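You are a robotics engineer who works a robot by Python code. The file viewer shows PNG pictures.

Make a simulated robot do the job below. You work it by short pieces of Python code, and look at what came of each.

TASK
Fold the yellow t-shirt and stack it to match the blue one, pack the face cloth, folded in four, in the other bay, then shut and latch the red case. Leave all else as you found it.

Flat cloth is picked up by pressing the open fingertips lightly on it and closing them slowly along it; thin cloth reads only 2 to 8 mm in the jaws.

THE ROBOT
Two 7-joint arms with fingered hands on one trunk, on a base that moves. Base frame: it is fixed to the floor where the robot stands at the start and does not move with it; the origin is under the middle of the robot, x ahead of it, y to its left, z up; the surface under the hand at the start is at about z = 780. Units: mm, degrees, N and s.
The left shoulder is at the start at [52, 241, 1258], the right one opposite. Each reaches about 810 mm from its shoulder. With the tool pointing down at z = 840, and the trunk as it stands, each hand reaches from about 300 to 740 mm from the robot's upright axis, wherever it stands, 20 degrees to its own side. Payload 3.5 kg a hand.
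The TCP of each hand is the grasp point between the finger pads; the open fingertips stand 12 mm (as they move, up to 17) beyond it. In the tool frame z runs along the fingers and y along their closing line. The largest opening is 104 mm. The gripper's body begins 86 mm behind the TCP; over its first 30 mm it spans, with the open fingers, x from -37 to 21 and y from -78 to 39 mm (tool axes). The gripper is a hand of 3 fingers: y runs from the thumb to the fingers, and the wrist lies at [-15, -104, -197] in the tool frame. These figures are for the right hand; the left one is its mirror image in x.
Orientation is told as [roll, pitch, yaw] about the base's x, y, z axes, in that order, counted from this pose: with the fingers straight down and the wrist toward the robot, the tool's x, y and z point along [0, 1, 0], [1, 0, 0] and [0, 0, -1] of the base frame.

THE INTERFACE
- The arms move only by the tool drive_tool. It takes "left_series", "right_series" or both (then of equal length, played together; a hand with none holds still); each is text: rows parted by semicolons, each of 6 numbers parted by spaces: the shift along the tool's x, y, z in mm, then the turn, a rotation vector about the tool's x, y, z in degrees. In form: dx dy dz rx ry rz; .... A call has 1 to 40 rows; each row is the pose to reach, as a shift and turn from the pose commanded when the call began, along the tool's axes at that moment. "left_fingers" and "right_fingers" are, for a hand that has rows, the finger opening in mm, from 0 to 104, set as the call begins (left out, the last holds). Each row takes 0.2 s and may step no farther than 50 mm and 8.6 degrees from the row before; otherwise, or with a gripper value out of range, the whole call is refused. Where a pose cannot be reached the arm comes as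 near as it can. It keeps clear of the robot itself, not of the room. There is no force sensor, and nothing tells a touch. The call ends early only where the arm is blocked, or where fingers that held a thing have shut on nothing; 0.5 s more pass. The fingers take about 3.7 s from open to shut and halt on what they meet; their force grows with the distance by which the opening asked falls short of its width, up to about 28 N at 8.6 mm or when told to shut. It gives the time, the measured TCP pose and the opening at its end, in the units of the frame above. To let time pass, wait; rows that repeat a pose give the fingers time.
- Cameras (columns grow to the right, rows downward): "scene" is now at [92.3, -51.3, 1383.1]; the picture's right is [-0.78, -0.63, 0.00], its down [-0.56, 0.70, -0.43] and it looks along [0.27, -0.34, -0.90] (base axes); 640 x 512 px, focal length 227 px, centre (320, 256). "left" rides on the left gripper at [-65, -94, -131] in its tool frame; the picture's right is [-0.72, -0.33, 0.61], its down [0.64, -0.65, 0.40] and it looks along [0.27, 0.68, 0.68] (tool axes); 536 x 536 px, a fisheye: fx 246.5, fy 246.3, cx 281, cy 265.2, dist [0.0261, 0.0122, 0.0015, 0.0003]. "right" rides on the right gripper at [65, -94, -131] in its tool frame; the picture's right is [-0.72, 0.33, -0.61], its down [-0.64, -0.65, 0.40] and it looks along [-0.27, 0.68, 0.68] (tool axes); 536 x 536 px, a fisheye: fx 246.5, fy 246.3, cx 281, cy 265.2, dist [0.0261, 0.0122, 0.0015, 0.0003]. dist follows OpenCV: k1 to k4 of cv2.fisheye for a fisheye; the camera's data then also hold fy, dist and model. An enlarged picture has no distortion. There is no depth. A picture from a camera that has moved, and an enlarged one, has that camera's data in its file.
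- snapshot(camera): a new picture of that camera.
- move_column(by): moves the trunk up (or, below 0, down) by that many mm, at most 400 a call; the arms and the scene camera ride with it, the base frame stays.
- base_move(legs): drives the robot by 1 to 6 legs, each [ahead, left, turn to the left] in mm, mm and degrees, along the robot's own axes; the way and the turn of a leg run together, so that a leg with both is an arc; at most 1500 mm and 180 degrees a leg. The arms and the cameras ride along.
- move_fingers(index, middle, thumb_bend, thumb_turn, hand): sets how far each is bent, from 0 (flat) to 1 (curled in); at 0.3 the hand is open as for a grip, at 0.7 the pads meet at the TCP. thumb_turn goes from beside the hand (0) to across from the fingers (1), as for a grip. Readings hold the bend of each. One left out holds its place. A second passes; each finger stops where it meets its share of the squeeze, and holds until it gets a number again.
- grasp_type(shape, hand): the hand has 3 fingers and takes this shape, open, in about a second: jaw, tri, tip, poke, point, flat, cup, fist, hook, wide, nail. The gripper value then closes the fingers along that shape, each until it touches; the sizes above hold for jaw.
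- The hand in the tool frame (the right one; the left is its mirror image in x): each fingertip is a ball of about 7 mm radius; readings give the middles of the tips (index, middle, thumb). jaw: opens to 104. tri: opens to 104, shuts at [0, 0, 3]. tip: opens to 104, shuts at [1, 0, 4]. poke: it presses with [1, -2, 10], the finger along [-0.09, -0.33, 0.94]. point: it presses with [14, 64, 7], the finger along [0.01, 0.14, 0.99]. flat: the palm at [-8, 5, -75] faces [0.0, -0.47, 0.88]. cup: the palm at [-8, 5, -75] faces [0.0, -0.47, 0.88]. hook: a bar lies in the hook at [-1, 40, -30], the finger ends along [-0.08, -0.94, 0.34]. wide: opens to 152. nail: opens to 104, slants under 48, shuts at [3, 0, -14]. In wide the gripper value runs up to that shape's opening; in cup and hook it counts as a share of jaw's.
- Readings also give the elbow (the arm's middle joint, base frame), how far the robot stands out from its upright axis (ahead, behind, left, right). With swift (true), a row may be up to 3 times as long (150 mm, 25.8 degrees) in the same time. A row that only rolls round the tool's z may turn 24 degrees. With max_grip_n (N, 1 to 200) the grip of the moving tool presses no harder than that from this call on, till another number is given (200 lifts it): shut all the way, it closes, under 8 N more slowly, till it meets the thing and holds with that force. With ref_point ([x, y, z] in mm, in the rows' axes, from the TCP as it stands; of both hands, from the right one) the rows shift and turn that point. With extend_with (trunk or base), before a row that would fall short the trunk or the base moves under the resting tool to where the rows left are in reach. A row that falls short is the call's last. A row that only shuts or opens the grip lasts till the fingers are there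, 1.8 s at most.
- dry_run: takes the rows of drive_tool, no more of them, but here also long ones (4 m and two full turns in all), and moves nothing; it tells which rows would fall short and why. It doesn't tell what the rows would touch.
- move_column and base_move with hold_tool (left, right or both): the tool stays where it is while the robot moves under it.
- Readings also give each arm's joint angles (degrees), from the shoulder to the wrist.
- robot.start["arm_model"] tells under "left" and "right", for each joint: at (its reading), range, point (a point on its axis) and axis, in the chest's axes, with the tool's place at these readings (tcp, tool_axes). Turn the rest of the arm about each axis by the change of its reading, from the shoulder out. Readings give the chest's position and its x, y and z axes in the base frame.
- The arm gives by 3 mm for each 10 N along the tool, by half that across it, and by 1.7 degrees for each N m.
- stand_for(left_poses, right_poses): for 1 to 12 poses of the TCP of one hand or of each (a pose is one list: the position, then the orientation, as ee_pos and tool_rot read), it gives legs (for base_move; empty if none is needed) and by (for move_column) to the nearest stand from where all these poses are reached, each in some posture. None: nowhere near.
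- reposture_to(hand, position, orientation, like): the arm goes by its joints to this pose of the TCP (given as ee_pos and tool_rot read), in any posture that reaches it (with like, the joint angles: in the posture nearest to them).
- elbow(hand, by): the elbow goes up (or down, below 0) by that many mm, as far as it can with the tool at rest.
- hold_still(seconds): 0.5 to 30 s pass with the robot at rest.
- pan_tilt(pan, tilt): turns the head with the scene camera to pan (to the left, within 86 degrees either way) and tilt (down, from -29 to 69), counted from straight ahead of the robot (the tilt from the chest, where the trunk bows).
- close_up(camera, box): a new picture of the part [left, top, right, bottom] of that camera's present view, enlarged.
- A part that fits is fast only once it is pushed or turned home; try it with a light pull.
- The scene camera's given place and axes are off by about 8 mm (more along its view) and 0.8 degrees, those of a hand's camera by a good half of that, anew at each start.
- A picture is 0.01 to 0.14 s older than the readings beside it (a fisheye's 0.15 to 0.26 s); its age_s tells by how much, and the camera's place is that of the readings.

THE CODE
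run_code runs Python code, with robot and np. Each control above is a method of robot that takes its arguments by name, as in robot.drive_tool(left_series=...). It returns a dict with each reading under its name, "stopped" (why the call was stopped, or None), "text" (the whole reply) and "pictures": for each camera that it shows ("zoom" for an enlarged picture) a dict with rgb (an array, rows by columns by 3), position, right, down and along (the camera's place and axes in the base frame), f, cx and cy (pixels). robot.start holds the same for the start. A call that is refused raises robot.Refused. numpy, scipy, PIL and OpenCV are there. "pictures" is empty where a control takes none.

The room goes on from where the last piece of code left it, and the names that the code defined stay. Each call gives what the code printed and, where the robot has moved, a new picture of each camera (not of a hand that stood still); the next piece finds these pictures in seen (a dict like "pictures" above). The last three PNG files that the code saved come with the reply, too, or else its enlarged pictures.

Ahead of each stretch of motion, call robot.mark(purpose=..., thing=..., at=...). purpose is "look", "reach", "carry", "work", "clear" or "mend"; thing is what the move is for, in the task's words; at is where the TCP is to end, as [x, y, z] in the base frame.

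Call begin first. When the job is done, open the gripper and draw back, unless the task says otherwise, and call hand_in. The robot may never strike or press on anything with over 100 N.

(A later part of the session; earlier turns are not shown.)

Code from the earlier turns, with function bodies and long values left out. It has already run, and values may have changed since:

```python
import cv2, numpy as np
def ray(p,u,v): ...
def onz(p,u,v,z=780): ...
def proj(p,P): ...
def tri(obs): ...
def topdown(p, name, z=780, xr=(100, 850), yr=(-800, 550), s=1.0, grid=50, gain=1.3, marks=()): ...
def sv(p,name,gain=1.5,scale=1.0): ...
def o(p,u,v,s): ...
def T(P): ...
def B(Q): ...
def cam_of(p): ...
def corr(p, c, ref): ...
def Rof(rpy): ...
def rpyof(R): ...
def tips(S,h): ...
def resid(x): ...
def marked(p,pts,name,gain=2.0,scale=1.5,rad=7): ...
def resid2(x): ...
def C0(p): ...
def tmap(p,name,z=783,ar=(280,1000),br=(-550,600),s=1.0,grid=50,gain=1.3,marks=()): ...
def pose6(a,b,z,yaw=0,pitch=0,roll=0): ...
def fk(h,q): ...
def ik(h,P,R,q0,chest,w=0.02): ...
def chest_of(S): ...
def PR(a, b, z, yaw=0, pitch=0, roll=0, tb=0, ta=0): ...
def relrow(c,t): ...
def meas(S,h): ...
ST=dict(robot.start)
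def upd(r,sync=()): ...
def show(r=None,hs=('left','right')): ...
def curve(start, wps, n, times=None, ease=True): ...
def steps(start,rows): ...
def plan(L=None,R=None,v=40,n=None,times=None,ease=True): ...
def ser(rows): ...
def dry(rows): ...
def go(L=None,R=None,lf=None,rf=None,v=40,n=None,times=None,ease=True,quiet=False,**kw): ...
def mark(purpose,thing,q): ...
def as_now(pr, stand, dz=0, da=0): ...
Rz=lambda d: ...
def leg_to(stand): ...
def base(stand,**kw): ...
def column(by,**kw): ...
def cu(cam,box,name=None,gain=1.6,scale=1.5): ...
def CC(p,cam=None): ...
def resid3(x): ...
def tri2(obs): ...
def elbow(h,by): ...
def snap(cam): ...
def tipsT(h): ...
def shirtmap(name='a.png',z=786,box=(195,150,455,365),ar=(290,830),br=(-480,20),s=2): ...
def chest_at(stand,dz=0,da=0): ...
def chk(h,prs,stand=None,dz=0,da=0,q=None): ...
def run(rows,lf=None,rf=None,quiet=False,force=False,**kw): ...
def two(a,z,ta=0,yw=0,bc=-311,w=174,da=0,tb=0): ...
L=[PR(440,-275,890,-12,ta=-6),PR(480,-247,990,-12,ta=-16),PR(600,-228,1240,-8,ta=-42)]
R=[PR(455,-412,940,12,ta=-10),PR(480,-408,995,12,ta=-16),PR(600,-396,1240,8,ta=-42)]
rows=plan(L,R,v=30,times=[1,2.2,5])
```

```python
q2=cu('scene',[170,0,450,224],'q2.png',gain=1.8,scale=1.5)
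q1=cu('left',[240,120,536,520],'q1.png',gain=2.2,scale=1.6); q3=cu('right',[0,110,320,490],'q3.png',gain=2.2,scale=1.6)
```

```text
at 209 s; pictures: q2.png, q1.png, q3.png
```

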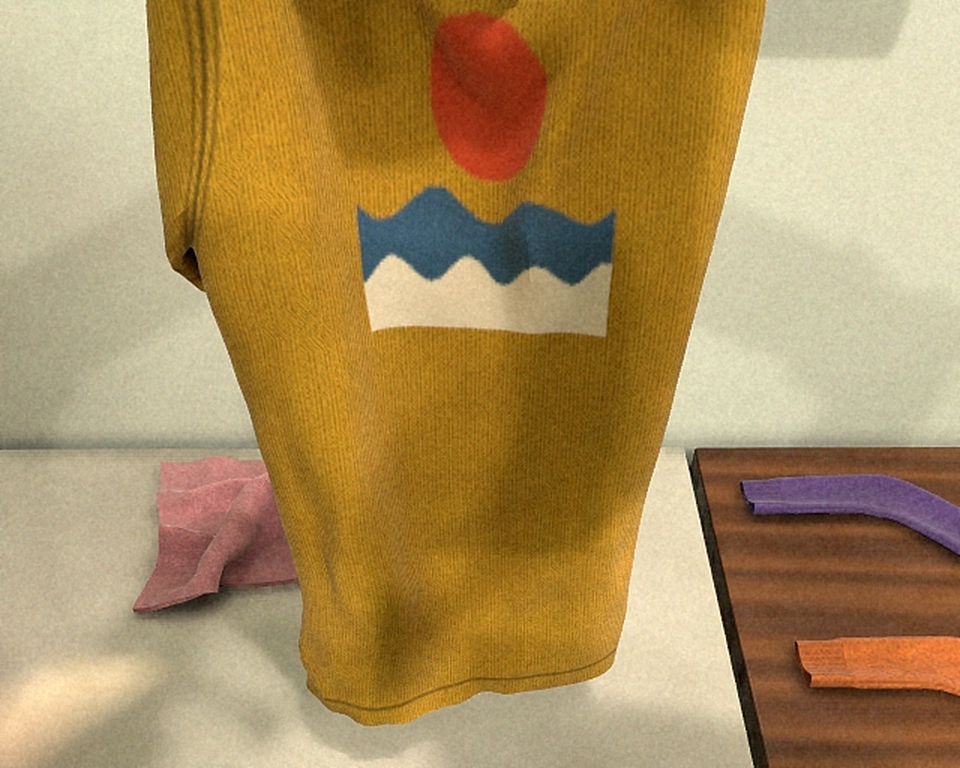

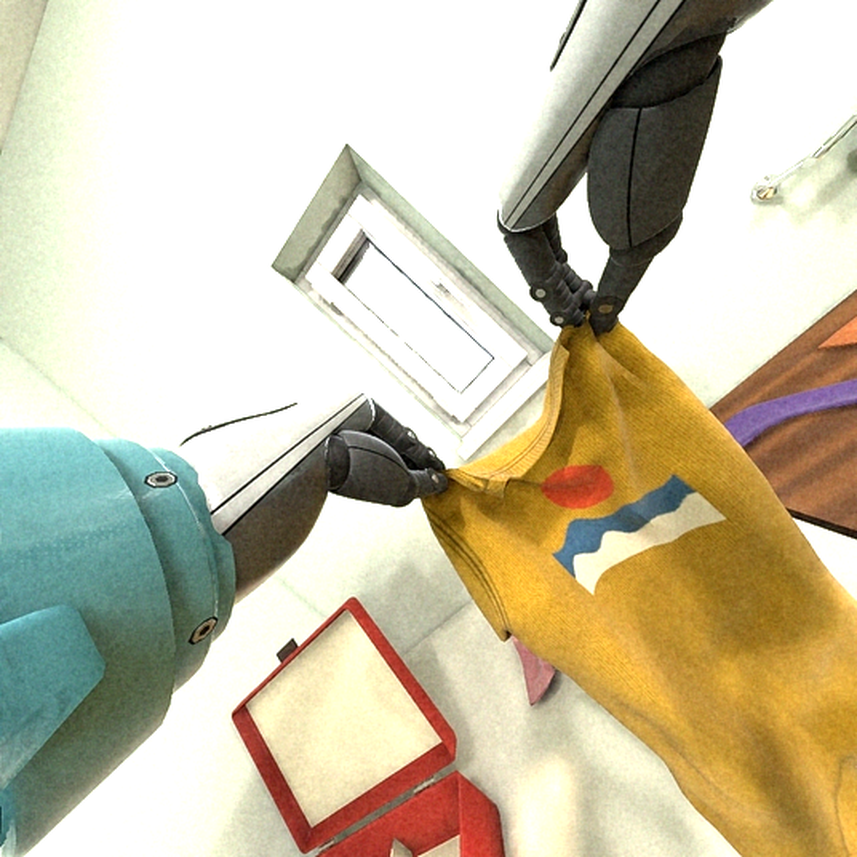

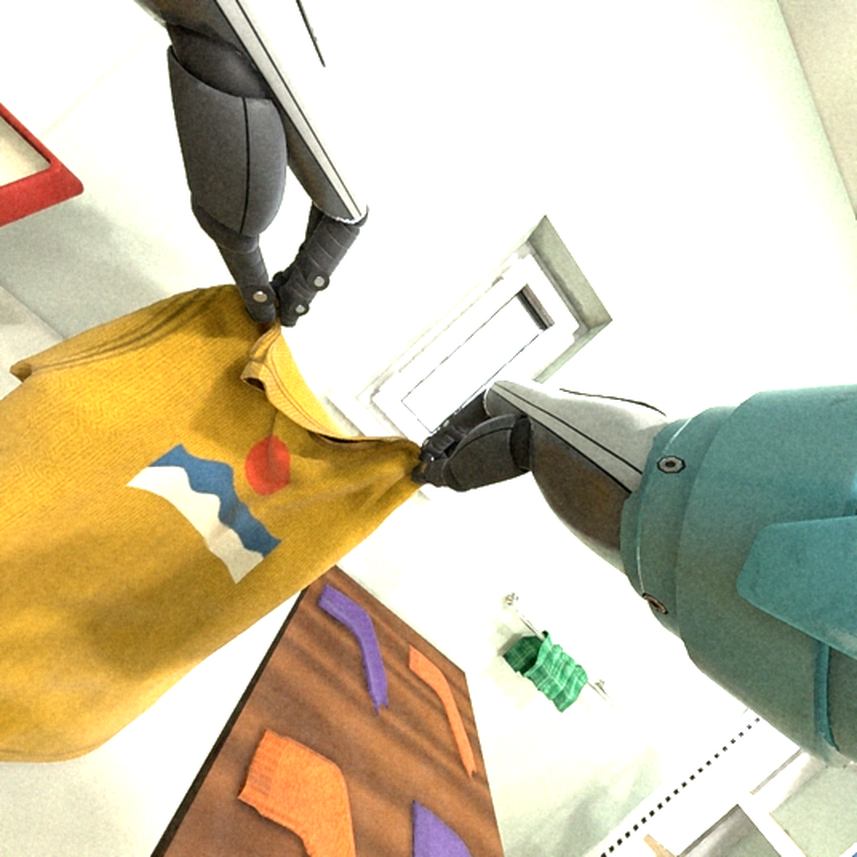

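```python
mark('mend','yellow t-shirt',(365,-340,800))
def two(a,z,ta=0,yw=0,bc=-340,w=186,da=0,tb=0):
    return PR(a+da,bc+w/2,z,-yw,ta=ta,tb=-tb),PR(a-da,bc-w/2,z,yw,ta=ta,tb=tb)
W=[two(720,1245,-44,6,bc=-335,w=182),two(785,1222,-45,5),two(762,1170,-43,5),two(590,1005,-32,5)]
L=[w[0] for w in W]; R=[w[1] for w in W]
chk('left',L); chk('right',R)
rows=plan(L,R,v=28,times=[4,8,10.5,20]); print(len(rows['left'])); dry(rows)
for u,v in ((308,688),(614,660),(375,722)): print(T(onz(CC(q2),u/1.5,v/1.5,805)))
```

```text
left err 0.0 q [120, 19, -76, 78, 34, -67, 57] elbow [ 373.2   -1.  1203.2] wrist [ 509.4 -218.1 1315.9] cam [ 556.9 -298.8 1269.6]
   left err 0.0 q [117, 11, -77, 59, 32, -54, 54] elbow [ 384.5  -41.3 1189.4] wrist [ 572.9 -222.9 1288.9] cam [ 622.1 -303.6 1244.4]
   left err 0.0 q [112, 17, -79, 73, 27, -60, 61] elbow [ 386.2  -12.4 1164.1] wrist [ 552.4 -222.9 1244.3] cam [ 600.  -303.6 1198.1]
   left err 0.0 q [99, 30, -85, 120, 21, -89, 82] elbow [ 369.9   54.7 1095.7] wrist [ 398.4 -222.9 1117.9] cam [ 436.4 -303.6 1063.5]
   right err 0.0 q [126, 26, -85, 81, 41, -61, 59] elbow [ 349.8 -661.4 1221.2] wrist [ 509.5 -451.9 1315.8] cam [ 556.9 -371.2 1269.6]
   right err 0.0 q [121, 20, -86, 64, 39, -49, 56] elbow [ 368.3 -628.  1203.4] wrist [ 572.9 -457.1 1288.8] cam [ 622.1 -376.4 1244.4]
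   right err 0.0 q [117, 25, -87, 77, 33, -54, 64] elbow [ 365.8 -656.2 1181.6] wrist [ 552.4 -457.1 1244.2] cam [ 600.  -376.4 1198.1]
   right err 0.0 q [107, 41, -92, 125, 24, -80, 85] elbow [ 335.8 -729.9 1124. ] wrist [ 398.4 -457.1 1117.9] cam [ 436.4 -376.4 1063.5]
25
every row is in reach
left fingertips at the last pose, as now bent (base frame): [[500.0, -412.0, 1003.0], [502.0, -396.0, 1003.0], [491.0, -403.0, 997.0]]
right fingertips at the last pose, as now bent (base frame): [[452.0, -577.0, 1004.0], [444.0, -593.0, 1003.0], [439.0, -580.0, 997.0]]
[ 622.5 -153.8  805. ]
[ 653.2 -393.5  805. ]
[ 587.1 -208.8  805. ]
at 209 s; pictures: scene
```

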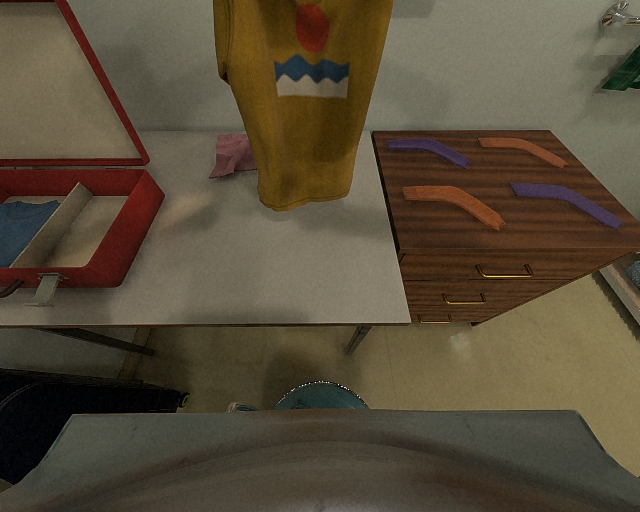

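```python
bc=-356
W=[two(700,1245,-44,6,bc=-345,w=182),two(768,1222,-45,5,bc=bc),two(748,1175,-43,5,bc=bc),two(585,1005,-32,5,bc=bc)]
L=[w[0] for w in W]; R=[w[1] for w in W]
rows=plan(L,R,v=28,times=[4,8,10.5,20]); run(rows)
print(ST['left_fingertips'],ST['right_fingertips'])
```

```text
left tcp [ 585.3 -262.8 1004.4] err [ 0.3  0.2 -0.6] rpyT [  3.1 -31.8  -6.1] w 0.0 elbow [ 375.    40.2 1096. ] q [99, 27, -85, 119, 20, -90, 82]
right tcp [ 585.1 -449.5 1005.1] err [ 0.1 -0.5  0.1] rpyT [ -3.  -31.9   5.9] w 0.0 elbow [ 322.9 -745.  1120. ] q [105, 45, -91, 127, 23, -79, 84]
t 214.4 base [  -1.9 -311.9] -0.4 chest [  72.7 -311.1 1113. ] travel [-206.0, 548.0]
[[-5.6, 5.3, 4.6], [9.9, 0.8, 3.4], [-1.4, -7.6, 4.0]] [[6.9, 6.4, 5.4], [-9.9, 1.5, 4.3], [1.1, -8.0, 4.1]]
at 214 s; pictures: scene, right, left
```

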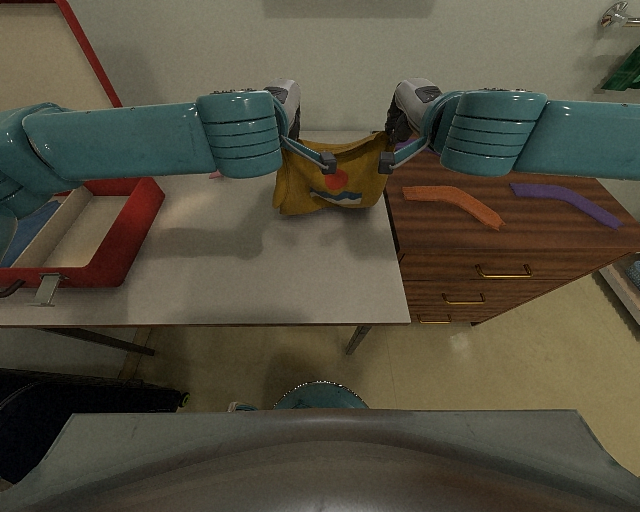

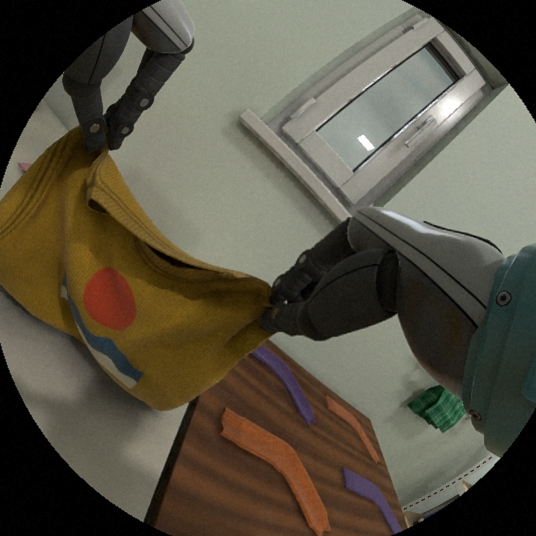

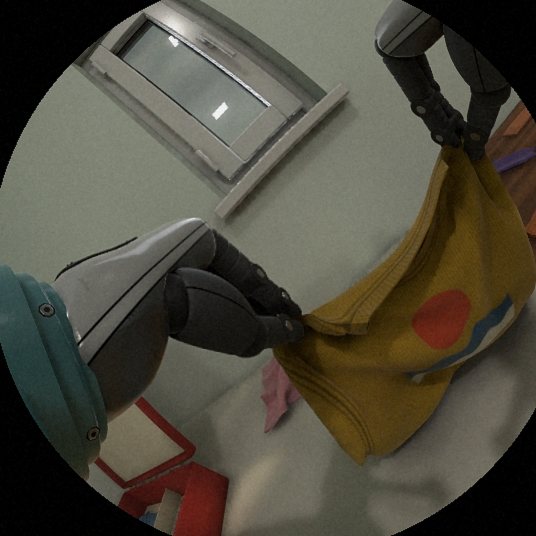

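```python
r=base((-37,-322,0))
W=[two(450,905,-20,4,bc=bc,w=192),two(362,845,-3,2,bc=bc,w=195)]
L=[w[0] for w in W]; R=[w[1] for w in W]
chk('left',L); chk('right',R)
go(L,R,v=28)
print(ST['left_fingertips'],ST['right_fingertips'])
```

```text
left tcp [ 549.7 -269.1 1004.8] err [0. 0. 0.] rpyT [  3.1 -31.8  -5.8] w 0.0 elbow [ 337.5   33.2 1096. ] q [99, 27, -85, 119, 21, -90, 82]
right tcp [ 551.2 -455.1 1005.1] err [0. 0. 0.] rpyT [ -3.  -31.9   6.3] w 0.0 elbow [ 291.6 -752.1 1120. ] q [105, 45, -91, 127, 24, -79, 84]
t 216.5 base [ -41.  -322.9] -0.1 chest [  37.9 -320.1 1112.9] travel [-207.0, 547.0]
   left err 0.0 q [89, 28, -90, 133, 20, -102, 92] elbow [ 329.1   38.6 1045.4] wrist [ 285.6 -237.7 1055.1] cam [ 312.8 -318.3  994.5]
   left err 0.0 q [81, 26, -90, 139, 31, -108, 99] elbow [ 321.3   28.6 1006.4] wrist [ 248.  -239.9 1036.5] cam [ 259.1 -320.2  970.8]
   right err 0.0 q [96, 45, -97, 141, 21, -91, 94] elbow [ 289.7 -753.1 1079.8] wrist [ 285.7 -474.3 1055.1] cam [ 312.8 -393.7  994.5]
   right err 21.0 q [103, 39, -109, 141, 41, -89, 106] elbow [ 310.1 -727.7 1103.3] wrist [ 273.  -457.9 1038.7] cam [ 259.1 -391.8  970.8]
Traceback (most recent call last):
  File "code127", line 5, in <module>
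    go(L,R,v=28)
    ~~^^^^^^^^^^
  File "code12", line 46, in go
    def go(L=None,R=None,lf=None,rf=None,v=40,n=None,times=None,ease=True,quiet=False,**kw): return run(plan(L,R,v,n,times,ease),lf,rf,quiet,**kw)
                                                                                                    ~~~^^^^^^^^^^^^^^^^^^^^^^^^^^^^^^^^^^^^^^^^^^^
  File "code67", line 6, in run
    if 'fall short' in t and not force: raise RuntimeError(t)
                                        ^^^^^^^^^^^^^^^^^^^^^
RuntimeError: right hand would fall short: row 9, 10, 11, 12 (row 9: joint 4 at its end (1 is at the shoulder); short by 8.0 mm and 1.0 degrees; the last pose is in reach with the trunk moved by 50.0 mm; with extend_with the robot looks for a place from which the rows are in reach)
left fingertips at the last pose, as now bent (base frame): [[276.0, -358.0, 840.0], [278.0, -342.0, 842.0], [266.0, -349.0, 841.0]]
right fingertips at the last pose, as now bent (base frame): [[226.0, -533.0, 840.0], [217.0, -548.0, 841.0], [211.0, -534.0, 841.0]]
at 217 s; pictures: scene, right, left
```

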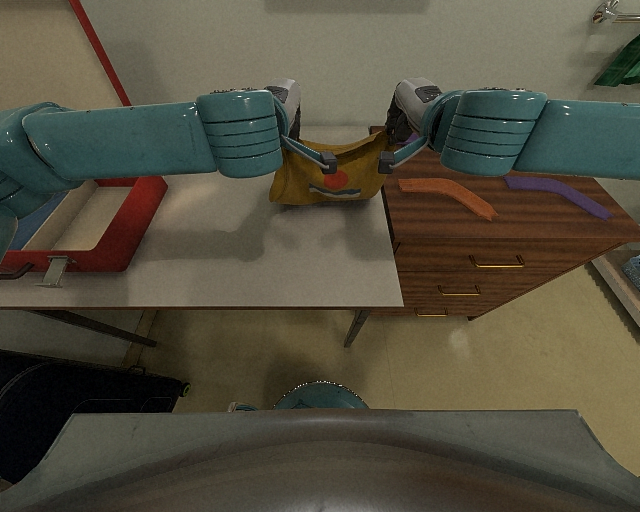

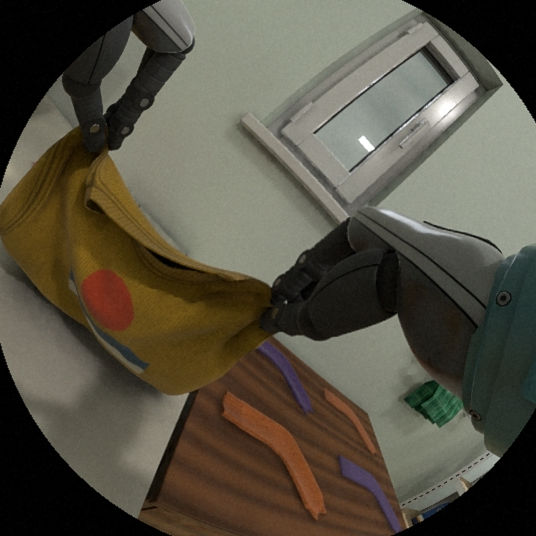

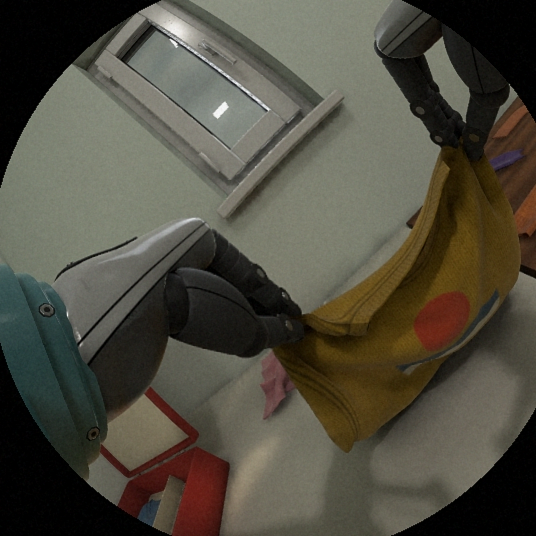

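```python
q2=cu('scene',[245,150,425,294],'q2.png',gain=1.7,scale=1.7)
q1=cu('left',[230,60,530,400],'q1.png',gain=1.9,scale=1.7); q3=cu('right',[40,70,340,400],'q3.png',gain=1.9,scale=1.7)
```

```text
at 218 s; pictures: q2.png, q1.png, q3.png
```

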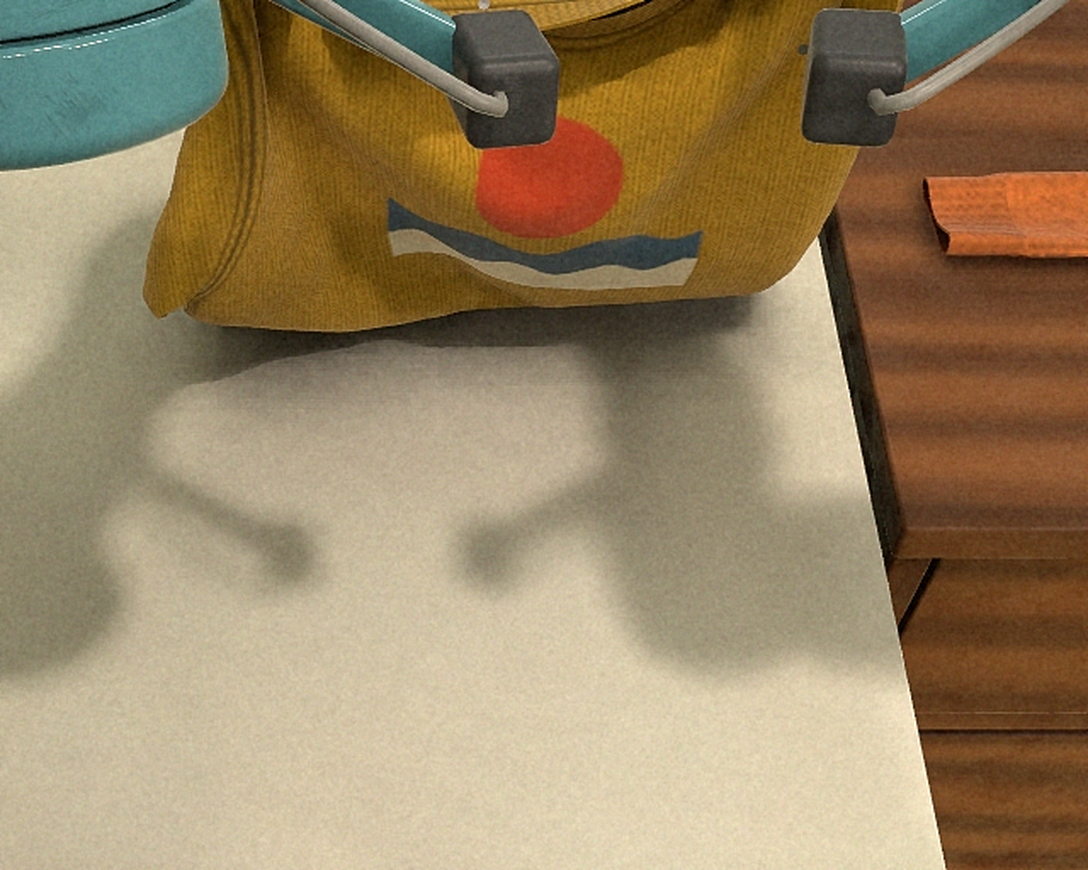

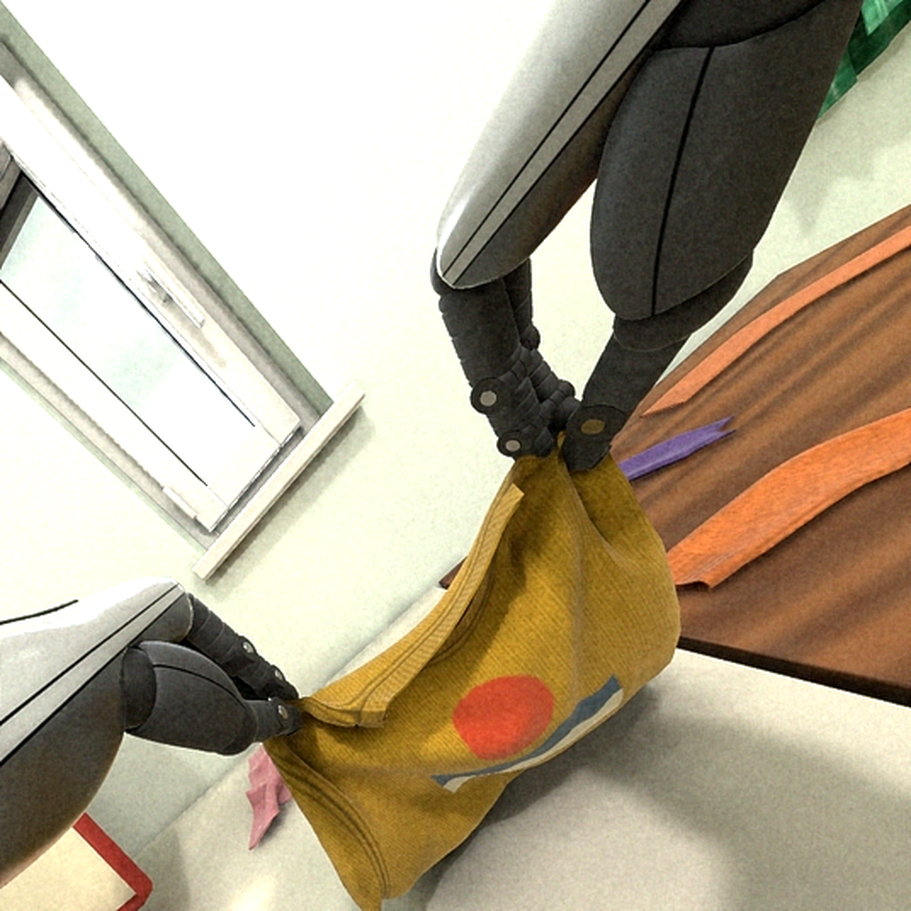

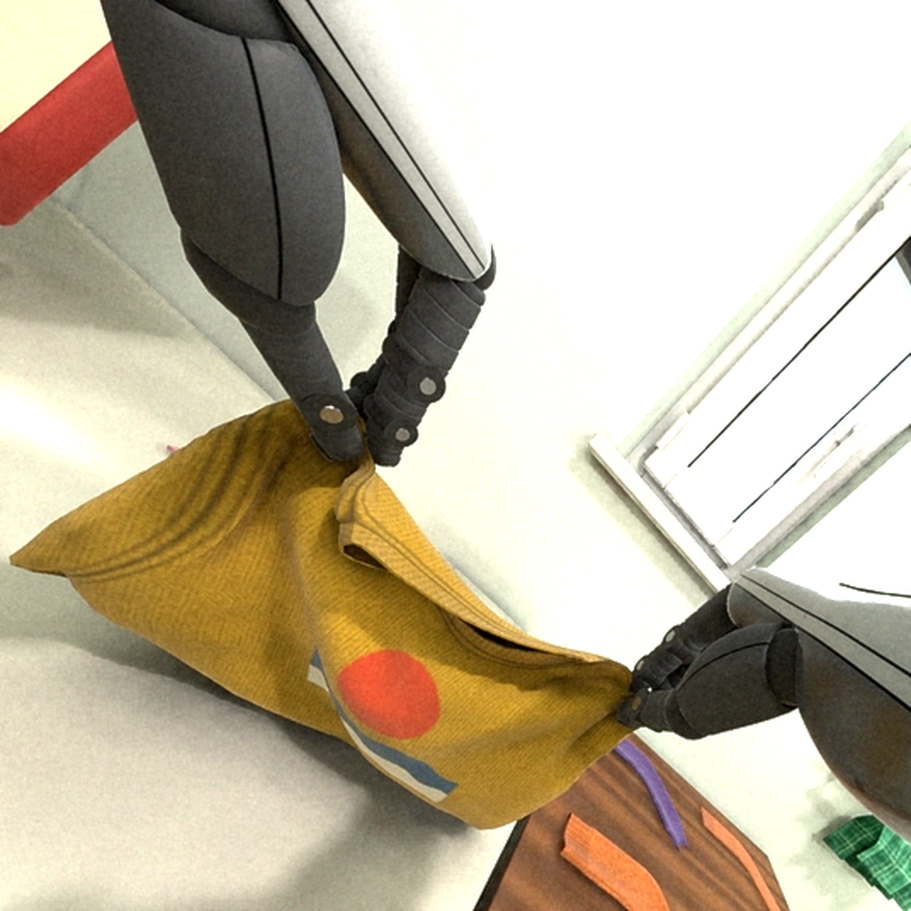

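```python
bc=-343
W=[two(462,910,-18,2,bc=-352,w=192),two(372,842,2,-1,bc=bc,w=196)]
L=[w[0] for w in W]; R=[w[1] for w in W]
chk('left',L); chk('right',R)
go(L,R,v=28)
print(ST['left_fingertips'],ST['right_fingertips'])
```

```text
left err 0.0 q [90, 29, -88, 131, 24, -100, 92] elbow [ 329.3   40.9 1050.9] wrist [ 302.3 -237.3 1065.5] cam [ 330.  -317.7 1004.9]
   left err 0.0 q [82, 29, -87, 136, 38, -105, 98] elbow [ 317.6   43.2 1013.8] wrist [ 274.3 -231.8 1042.8] cam [ 283.8 -311.6  976.2]
   right err 0.0 q [98, 43, -95, 137, 26, -91, 94] elbow [ 296.2 -745.8 1085.9] wrist [ 302.3 -466.7 1065.5] cam [ 330.  -386.3 1004.9]
   right err 0.0 q [91, 40, -96, 141, 40, -96, 101] elbow [ 301.8 -732.4 1057.7] wrist [ 274.3 -454.2 1042.7] cam [ 283.8 -374.4  976.2]
left tcp [ 371.  -245.5  842.5] err [-1.  -0.5  0.5] rpyT [0.2 2.1 1.3] w 0.0 elbow [ 316.2   41.5 1010. ] q [81, 29, -86, 136, 38, -106, 98]
right tcp [ 371.  -441.3  842.7] err [-1.  -0.3  0.7] rpyT [-0.1  1.9 -1.1] w 0.0 elbow [ 301.5 -732.5 1056. ] q [91, 40, -95, 141, 40, -96, 101]
t 221.4 base [ -41.2 -323. ] -0.1 chest [  37.3 -320.3 1112.8] travel [-207.0, 547.0]
[[-6.4, 4.0, 5.0], [9.9, 0.8, 3.4], [-1.4, -7.6, 4.0]] [[6.9, 6.4, 5.4], [-9.9, 1.5, 4.3], [1.1, -8.0, 4.1]]
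at 221 s; pictures: scene, right, left
```

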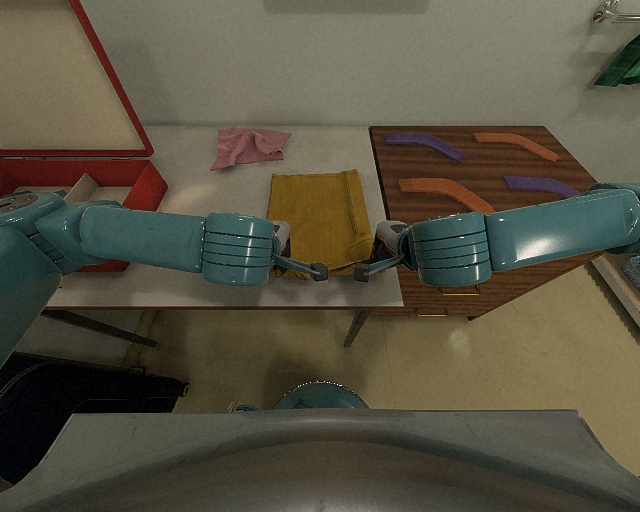

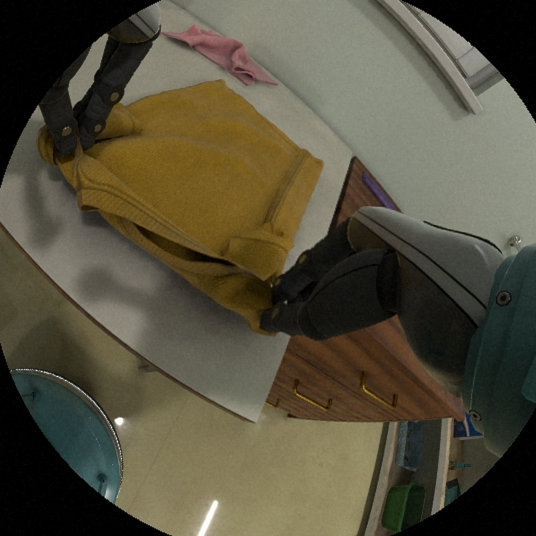

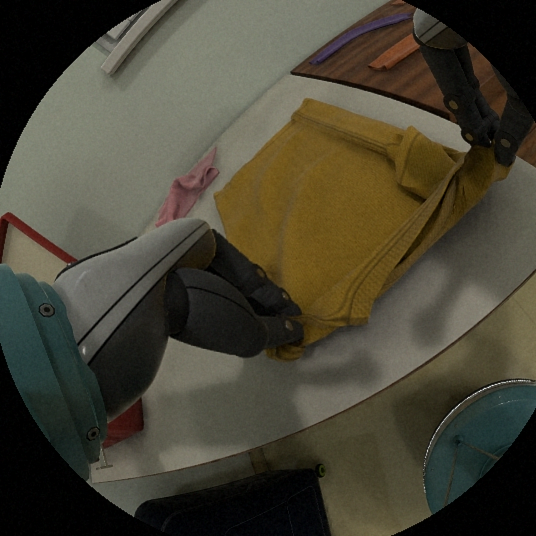

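```python
q2=cu('scene',[245,160,395,290],'q2.png',gain=1.7,scale=1.8)
q1=cu('left',[210,80,530,400],'q1.png',gain=1.9,scale=1.8); q3=cu('right',[20,60,340,380],'q3.png',gain=1.9,scale=1.8)
```

```text
at 222 s; pictures: q2.png, q1.png, q3.png
```

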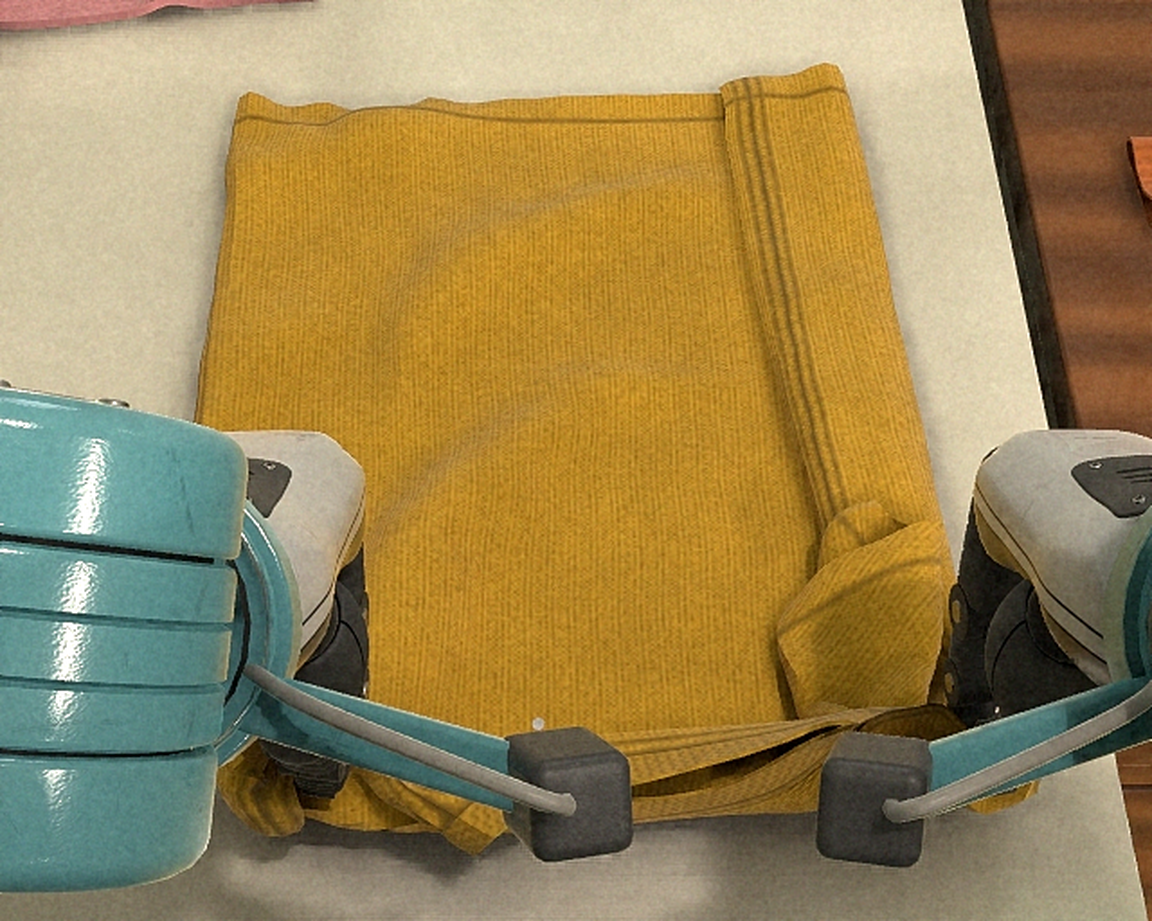

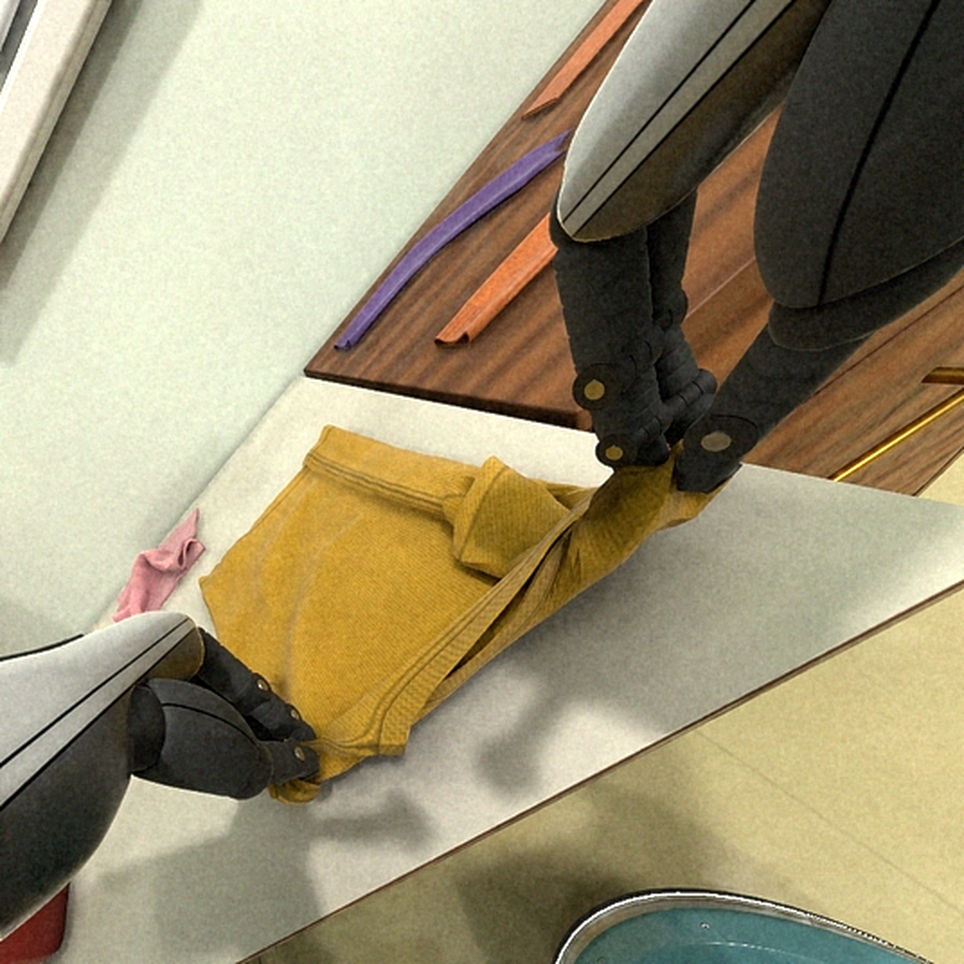

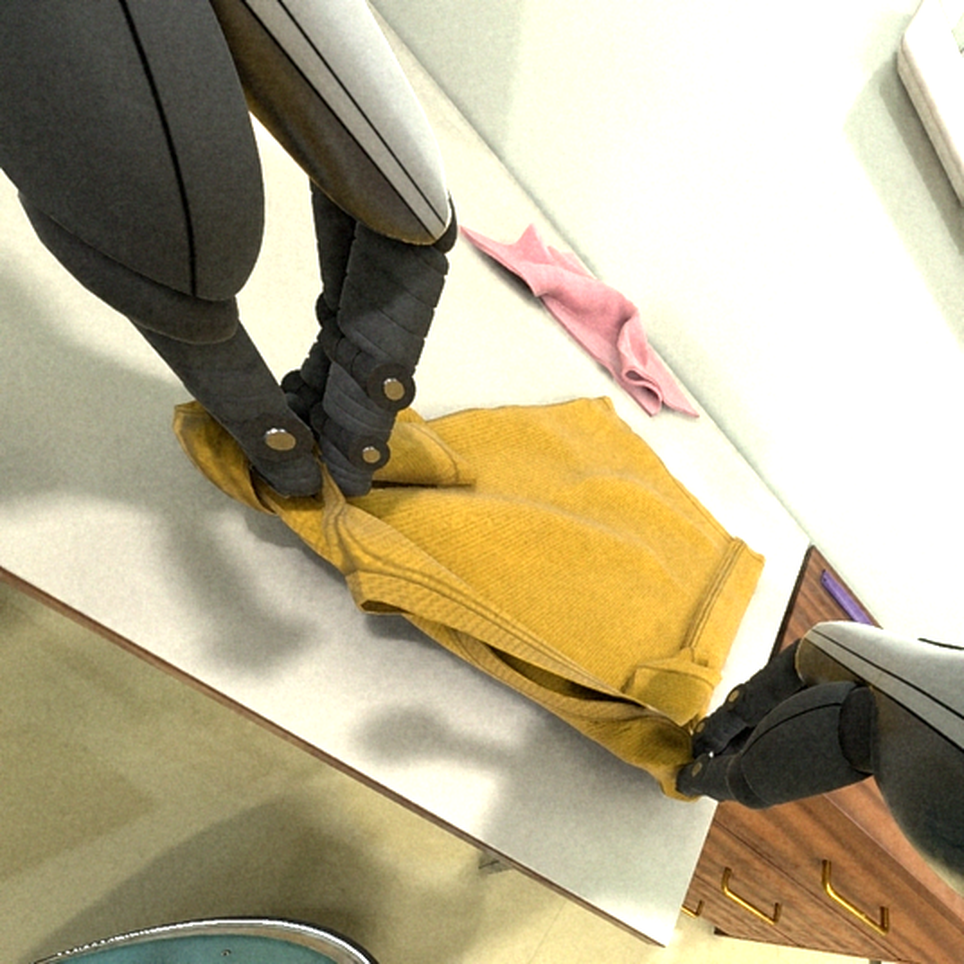

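```python
W=[two(358,815,2,-1,bc=bc,w=196),two(354,799,2,-1,bc=bc,w=196)]
L=[w[0] for w in W]; R=[w[1] for w in W]
chk('right',R)
W2=[two(352,799,3,-1,bc=bc,w=196),two(322,800,13,-1,bc=bc,w=196),two(318,830,16,2,bc=bc,w=200),two(370,890,8,10,bc=bc,w=300)]
chk('left',[w[0] for w in W2]);chk('right',[w[1] for w in W2])
```

```text
right err 0.9 q [88, 39, -100, 141, 34, -96, 103] elbow [ 299.  -729.8 1040.6] wrist [ 261.4 -453.5 1015.7] cam [ 269.8 -374.4  949.2]
   right err 0.0 q [86, 39, -102, 141, 31, -95, 104] elbow [ 296.3 -729.5 1031. ] wrist [ 256.3 -454.2  999.8] cam [ 265.8 -374.4  933.2]
   left err 0.0 q [76, 29, -92, 135, 30, -104, 100] elbow [304.9  43.7 986. ] wrist [ 257.8 -231.8 1001.5] cam [ 266.1 -311.6  934.7]
   left err 0.0 q [75, 29, -87, 136, 42, -104, 100] elbow [304.2  43.5 984.3] wrist [ 264.4 -231.8 1015.8] cam [ 261.  -311.6  948.5]
   left err 0.0 q [78, 31, -82, 137, 51, -104, 97] elbow [ 308.8   49.1 1000.4] wrist [ 272.6 -224.4 1048.2] cam [ 261.6 -304.7  982.4]
   left err 0.0 q [85, 45, -74, 140, 56, -95, 79] elbow [ 281.   114.2 1046. ] wrist [ 298.2 -160.1 1099.3] cam [ 285.4 -240.7 1034.2]
   right err 0.0 q [85, 39, -101, 140, 32, -95, 104] elbow [ 295.4 -730.1 1029.7] wrist [ 257.8 -454.2 1001.4] cam [ 266.1 -374.4  934.7]
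   right err 0.0 q [86, 40, -97, 141, 45, -94, 102] elbow [ 295.4 -731.8 1033.5] wrist [ 264.4 -454.2 1015.7] cam [ 261.  -374.4  948.5]
   right err 2.7 q [91, 41, -94, 141, 55, -92, 98] elbow [ 296.6 -739.  1058. ] wrist [ 276.2 -460.  1048.2] cam [ 261.6 -381.3  982.4]
   right err 3.3 q [99, 57, -89, 141, 61, -82, 76] elbow [ 243.9 -799.  1099. ] wrist [ 303.  -525.3 1100.1] cam [ 285.4 -445.3 1034.2]
at 222 s; pictures: none, as the robot has not moved
```

```python
go([w[0] for w in W],[w[1] for w in W],n=4)
W2=[two(353,800,2,-1,bc=bc,w=196),two(325,803,13,-1,bc=bc,w=196),two(322,828,15,1,bc=bc,w=198),two(400,885,4,10,bc=-335,w=290)]
go([w[0] for w in W2],[w[1] for w in W2],lf=22,rf=22,n=13,times=[3.5,6.5,8.5,13],ease=False)
```

```text
left tcp [ 353.3 -245.5  799.7] err [-0.7 -0.5  0.7] rpyT [0.2 2.1 1.3] w 0.0 elbow [306.7  41.8 987. ] q [77, 29, -93, 136, 29, -104, 101]
right tcp [ 353.6 -440.9  799.9] err [-0.4  0.1  0.9] rpyT [-0.1  1.8 -1. ] w 0.0 elbow [ 294.3 -729.5 1027. ] q [85, 39, -101, 141, 30, -96, 104]
t 223.2 base [ -41.2 -323. ] -0.1 chest [  37.1 -320.3 1113.1] travel [-207.0, 547.0]
left tcp [ 399.6 -190.6  885.3] err [-0.4 -0.6  0.3] rpyT [ -0.9   3.9 -10. ] w 23.3 elbow [ 279.6  119.3 1056. ] q [88, 46, -79, 137, 51, -90, 77]
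right tcp [ 399.2 -480.7  884.8] err [-0.8 -0.7 -0.2] rpyT [ 0.8  4.  10. ] w 21.8 elbow [ 256.3 -787.7 1089. ] q [97, 54, -89, 138, 54, -81, 77]
t 226.9 base [ -41.2 -323. ] -0.1 chest [  37.2 -320.4 1112.9] travel [-207.0, 547.0]
at 227 s; pictures: scene, right, left
```

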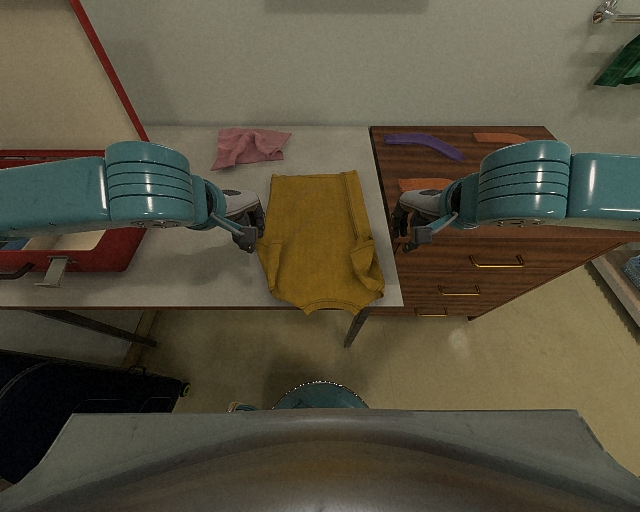

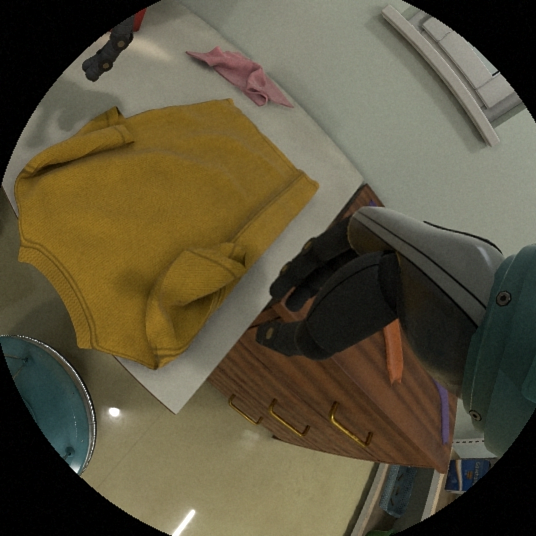

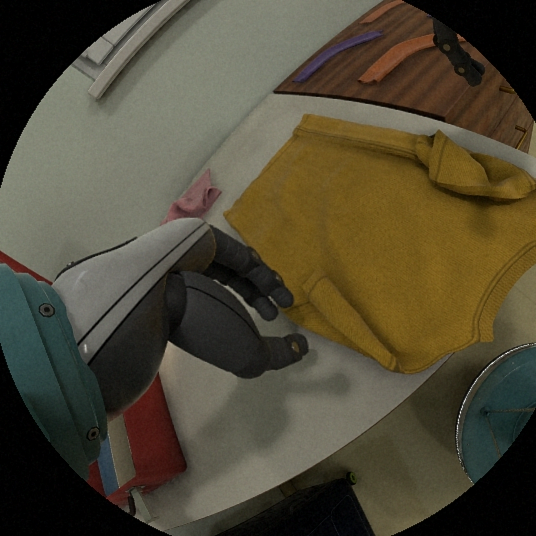

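```python
q2=cu('scene',[240,160,400,305],'q2.png',gain=1.7,scale=1.8)
tmap(CC(q2),'a.png',z=786,ar=(300,800),br=(-510,-130),s=2,grid=20,gain=1.7)
q3=cu('right',[20,120,300,400],'q3.png',gain=1.9,scale=1.8)
```

```text
at 227 s; pictures: q2.png, a.png, q3.png
```

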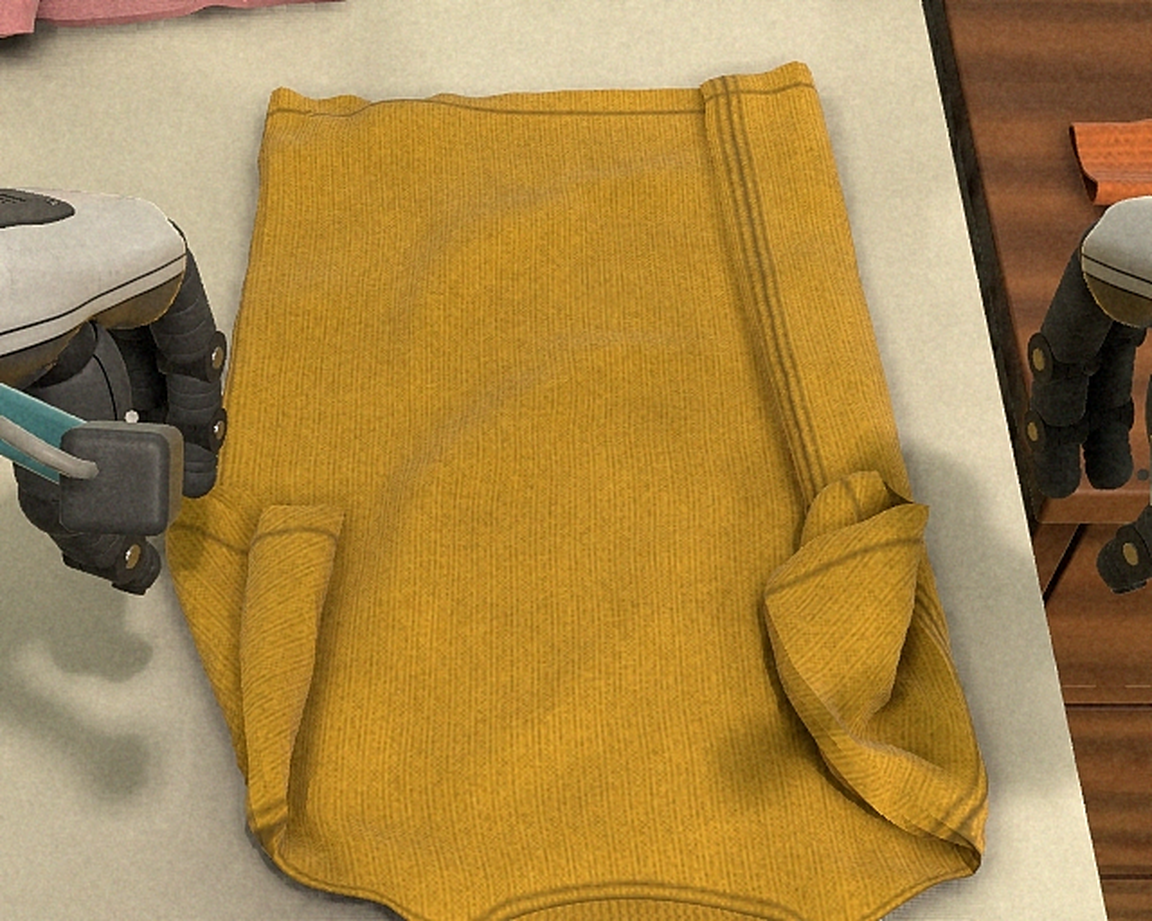

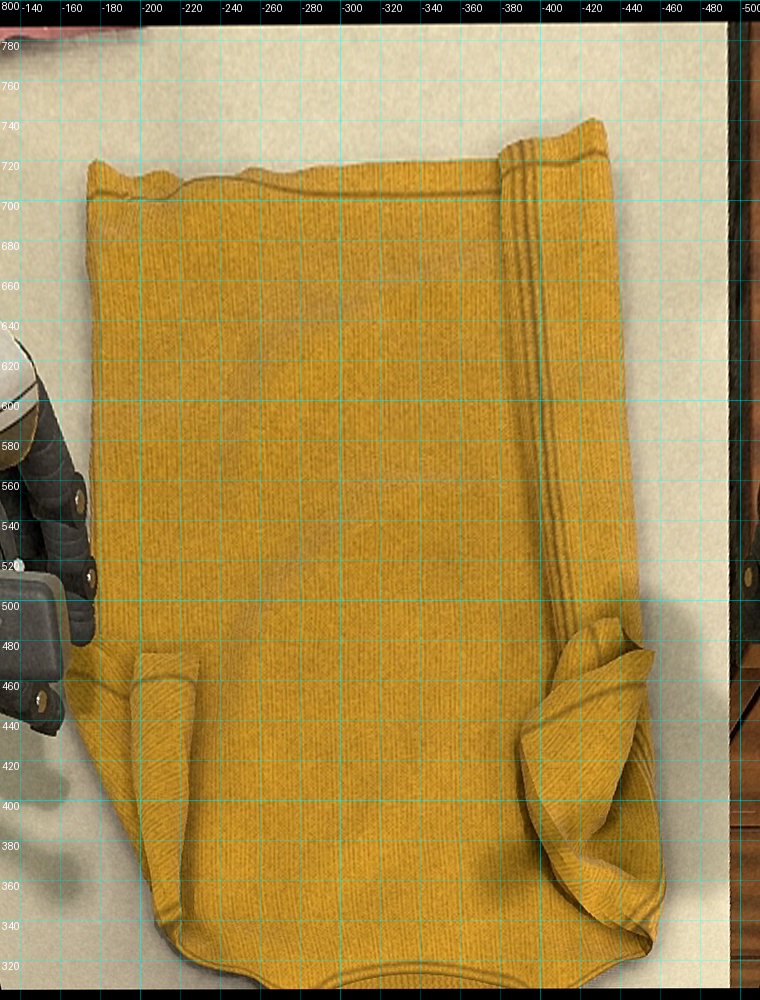

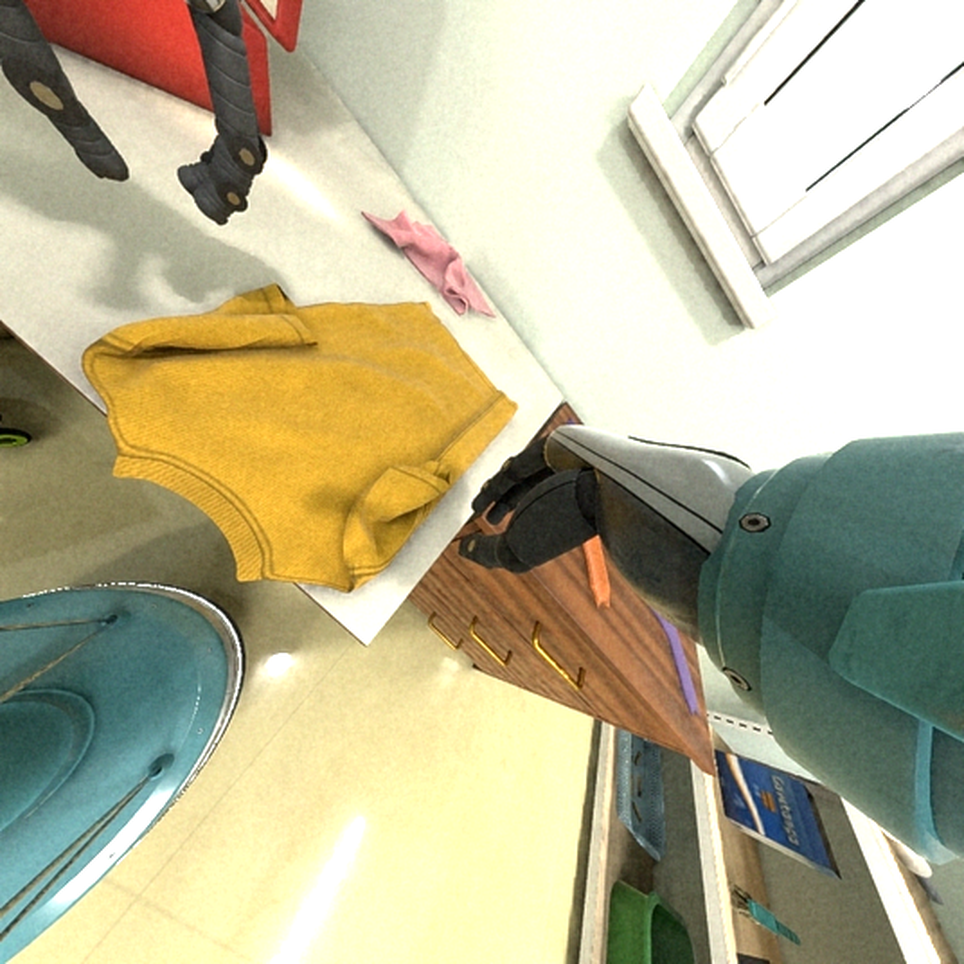

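```python
x2=cu('scene',[335,225,400,305],'x2.png',gain=1.7,scale=1.6)
x3=cu('right',[125,225,275,385],'x3.png',gain=1.9,scale=1.6)
x1=cu('left',[405,110,536,230],'x1.png',gain=1.9,scale=1.6)
```

```text
at 227 s; pictures: x2.png, x3.png, x1.png
```

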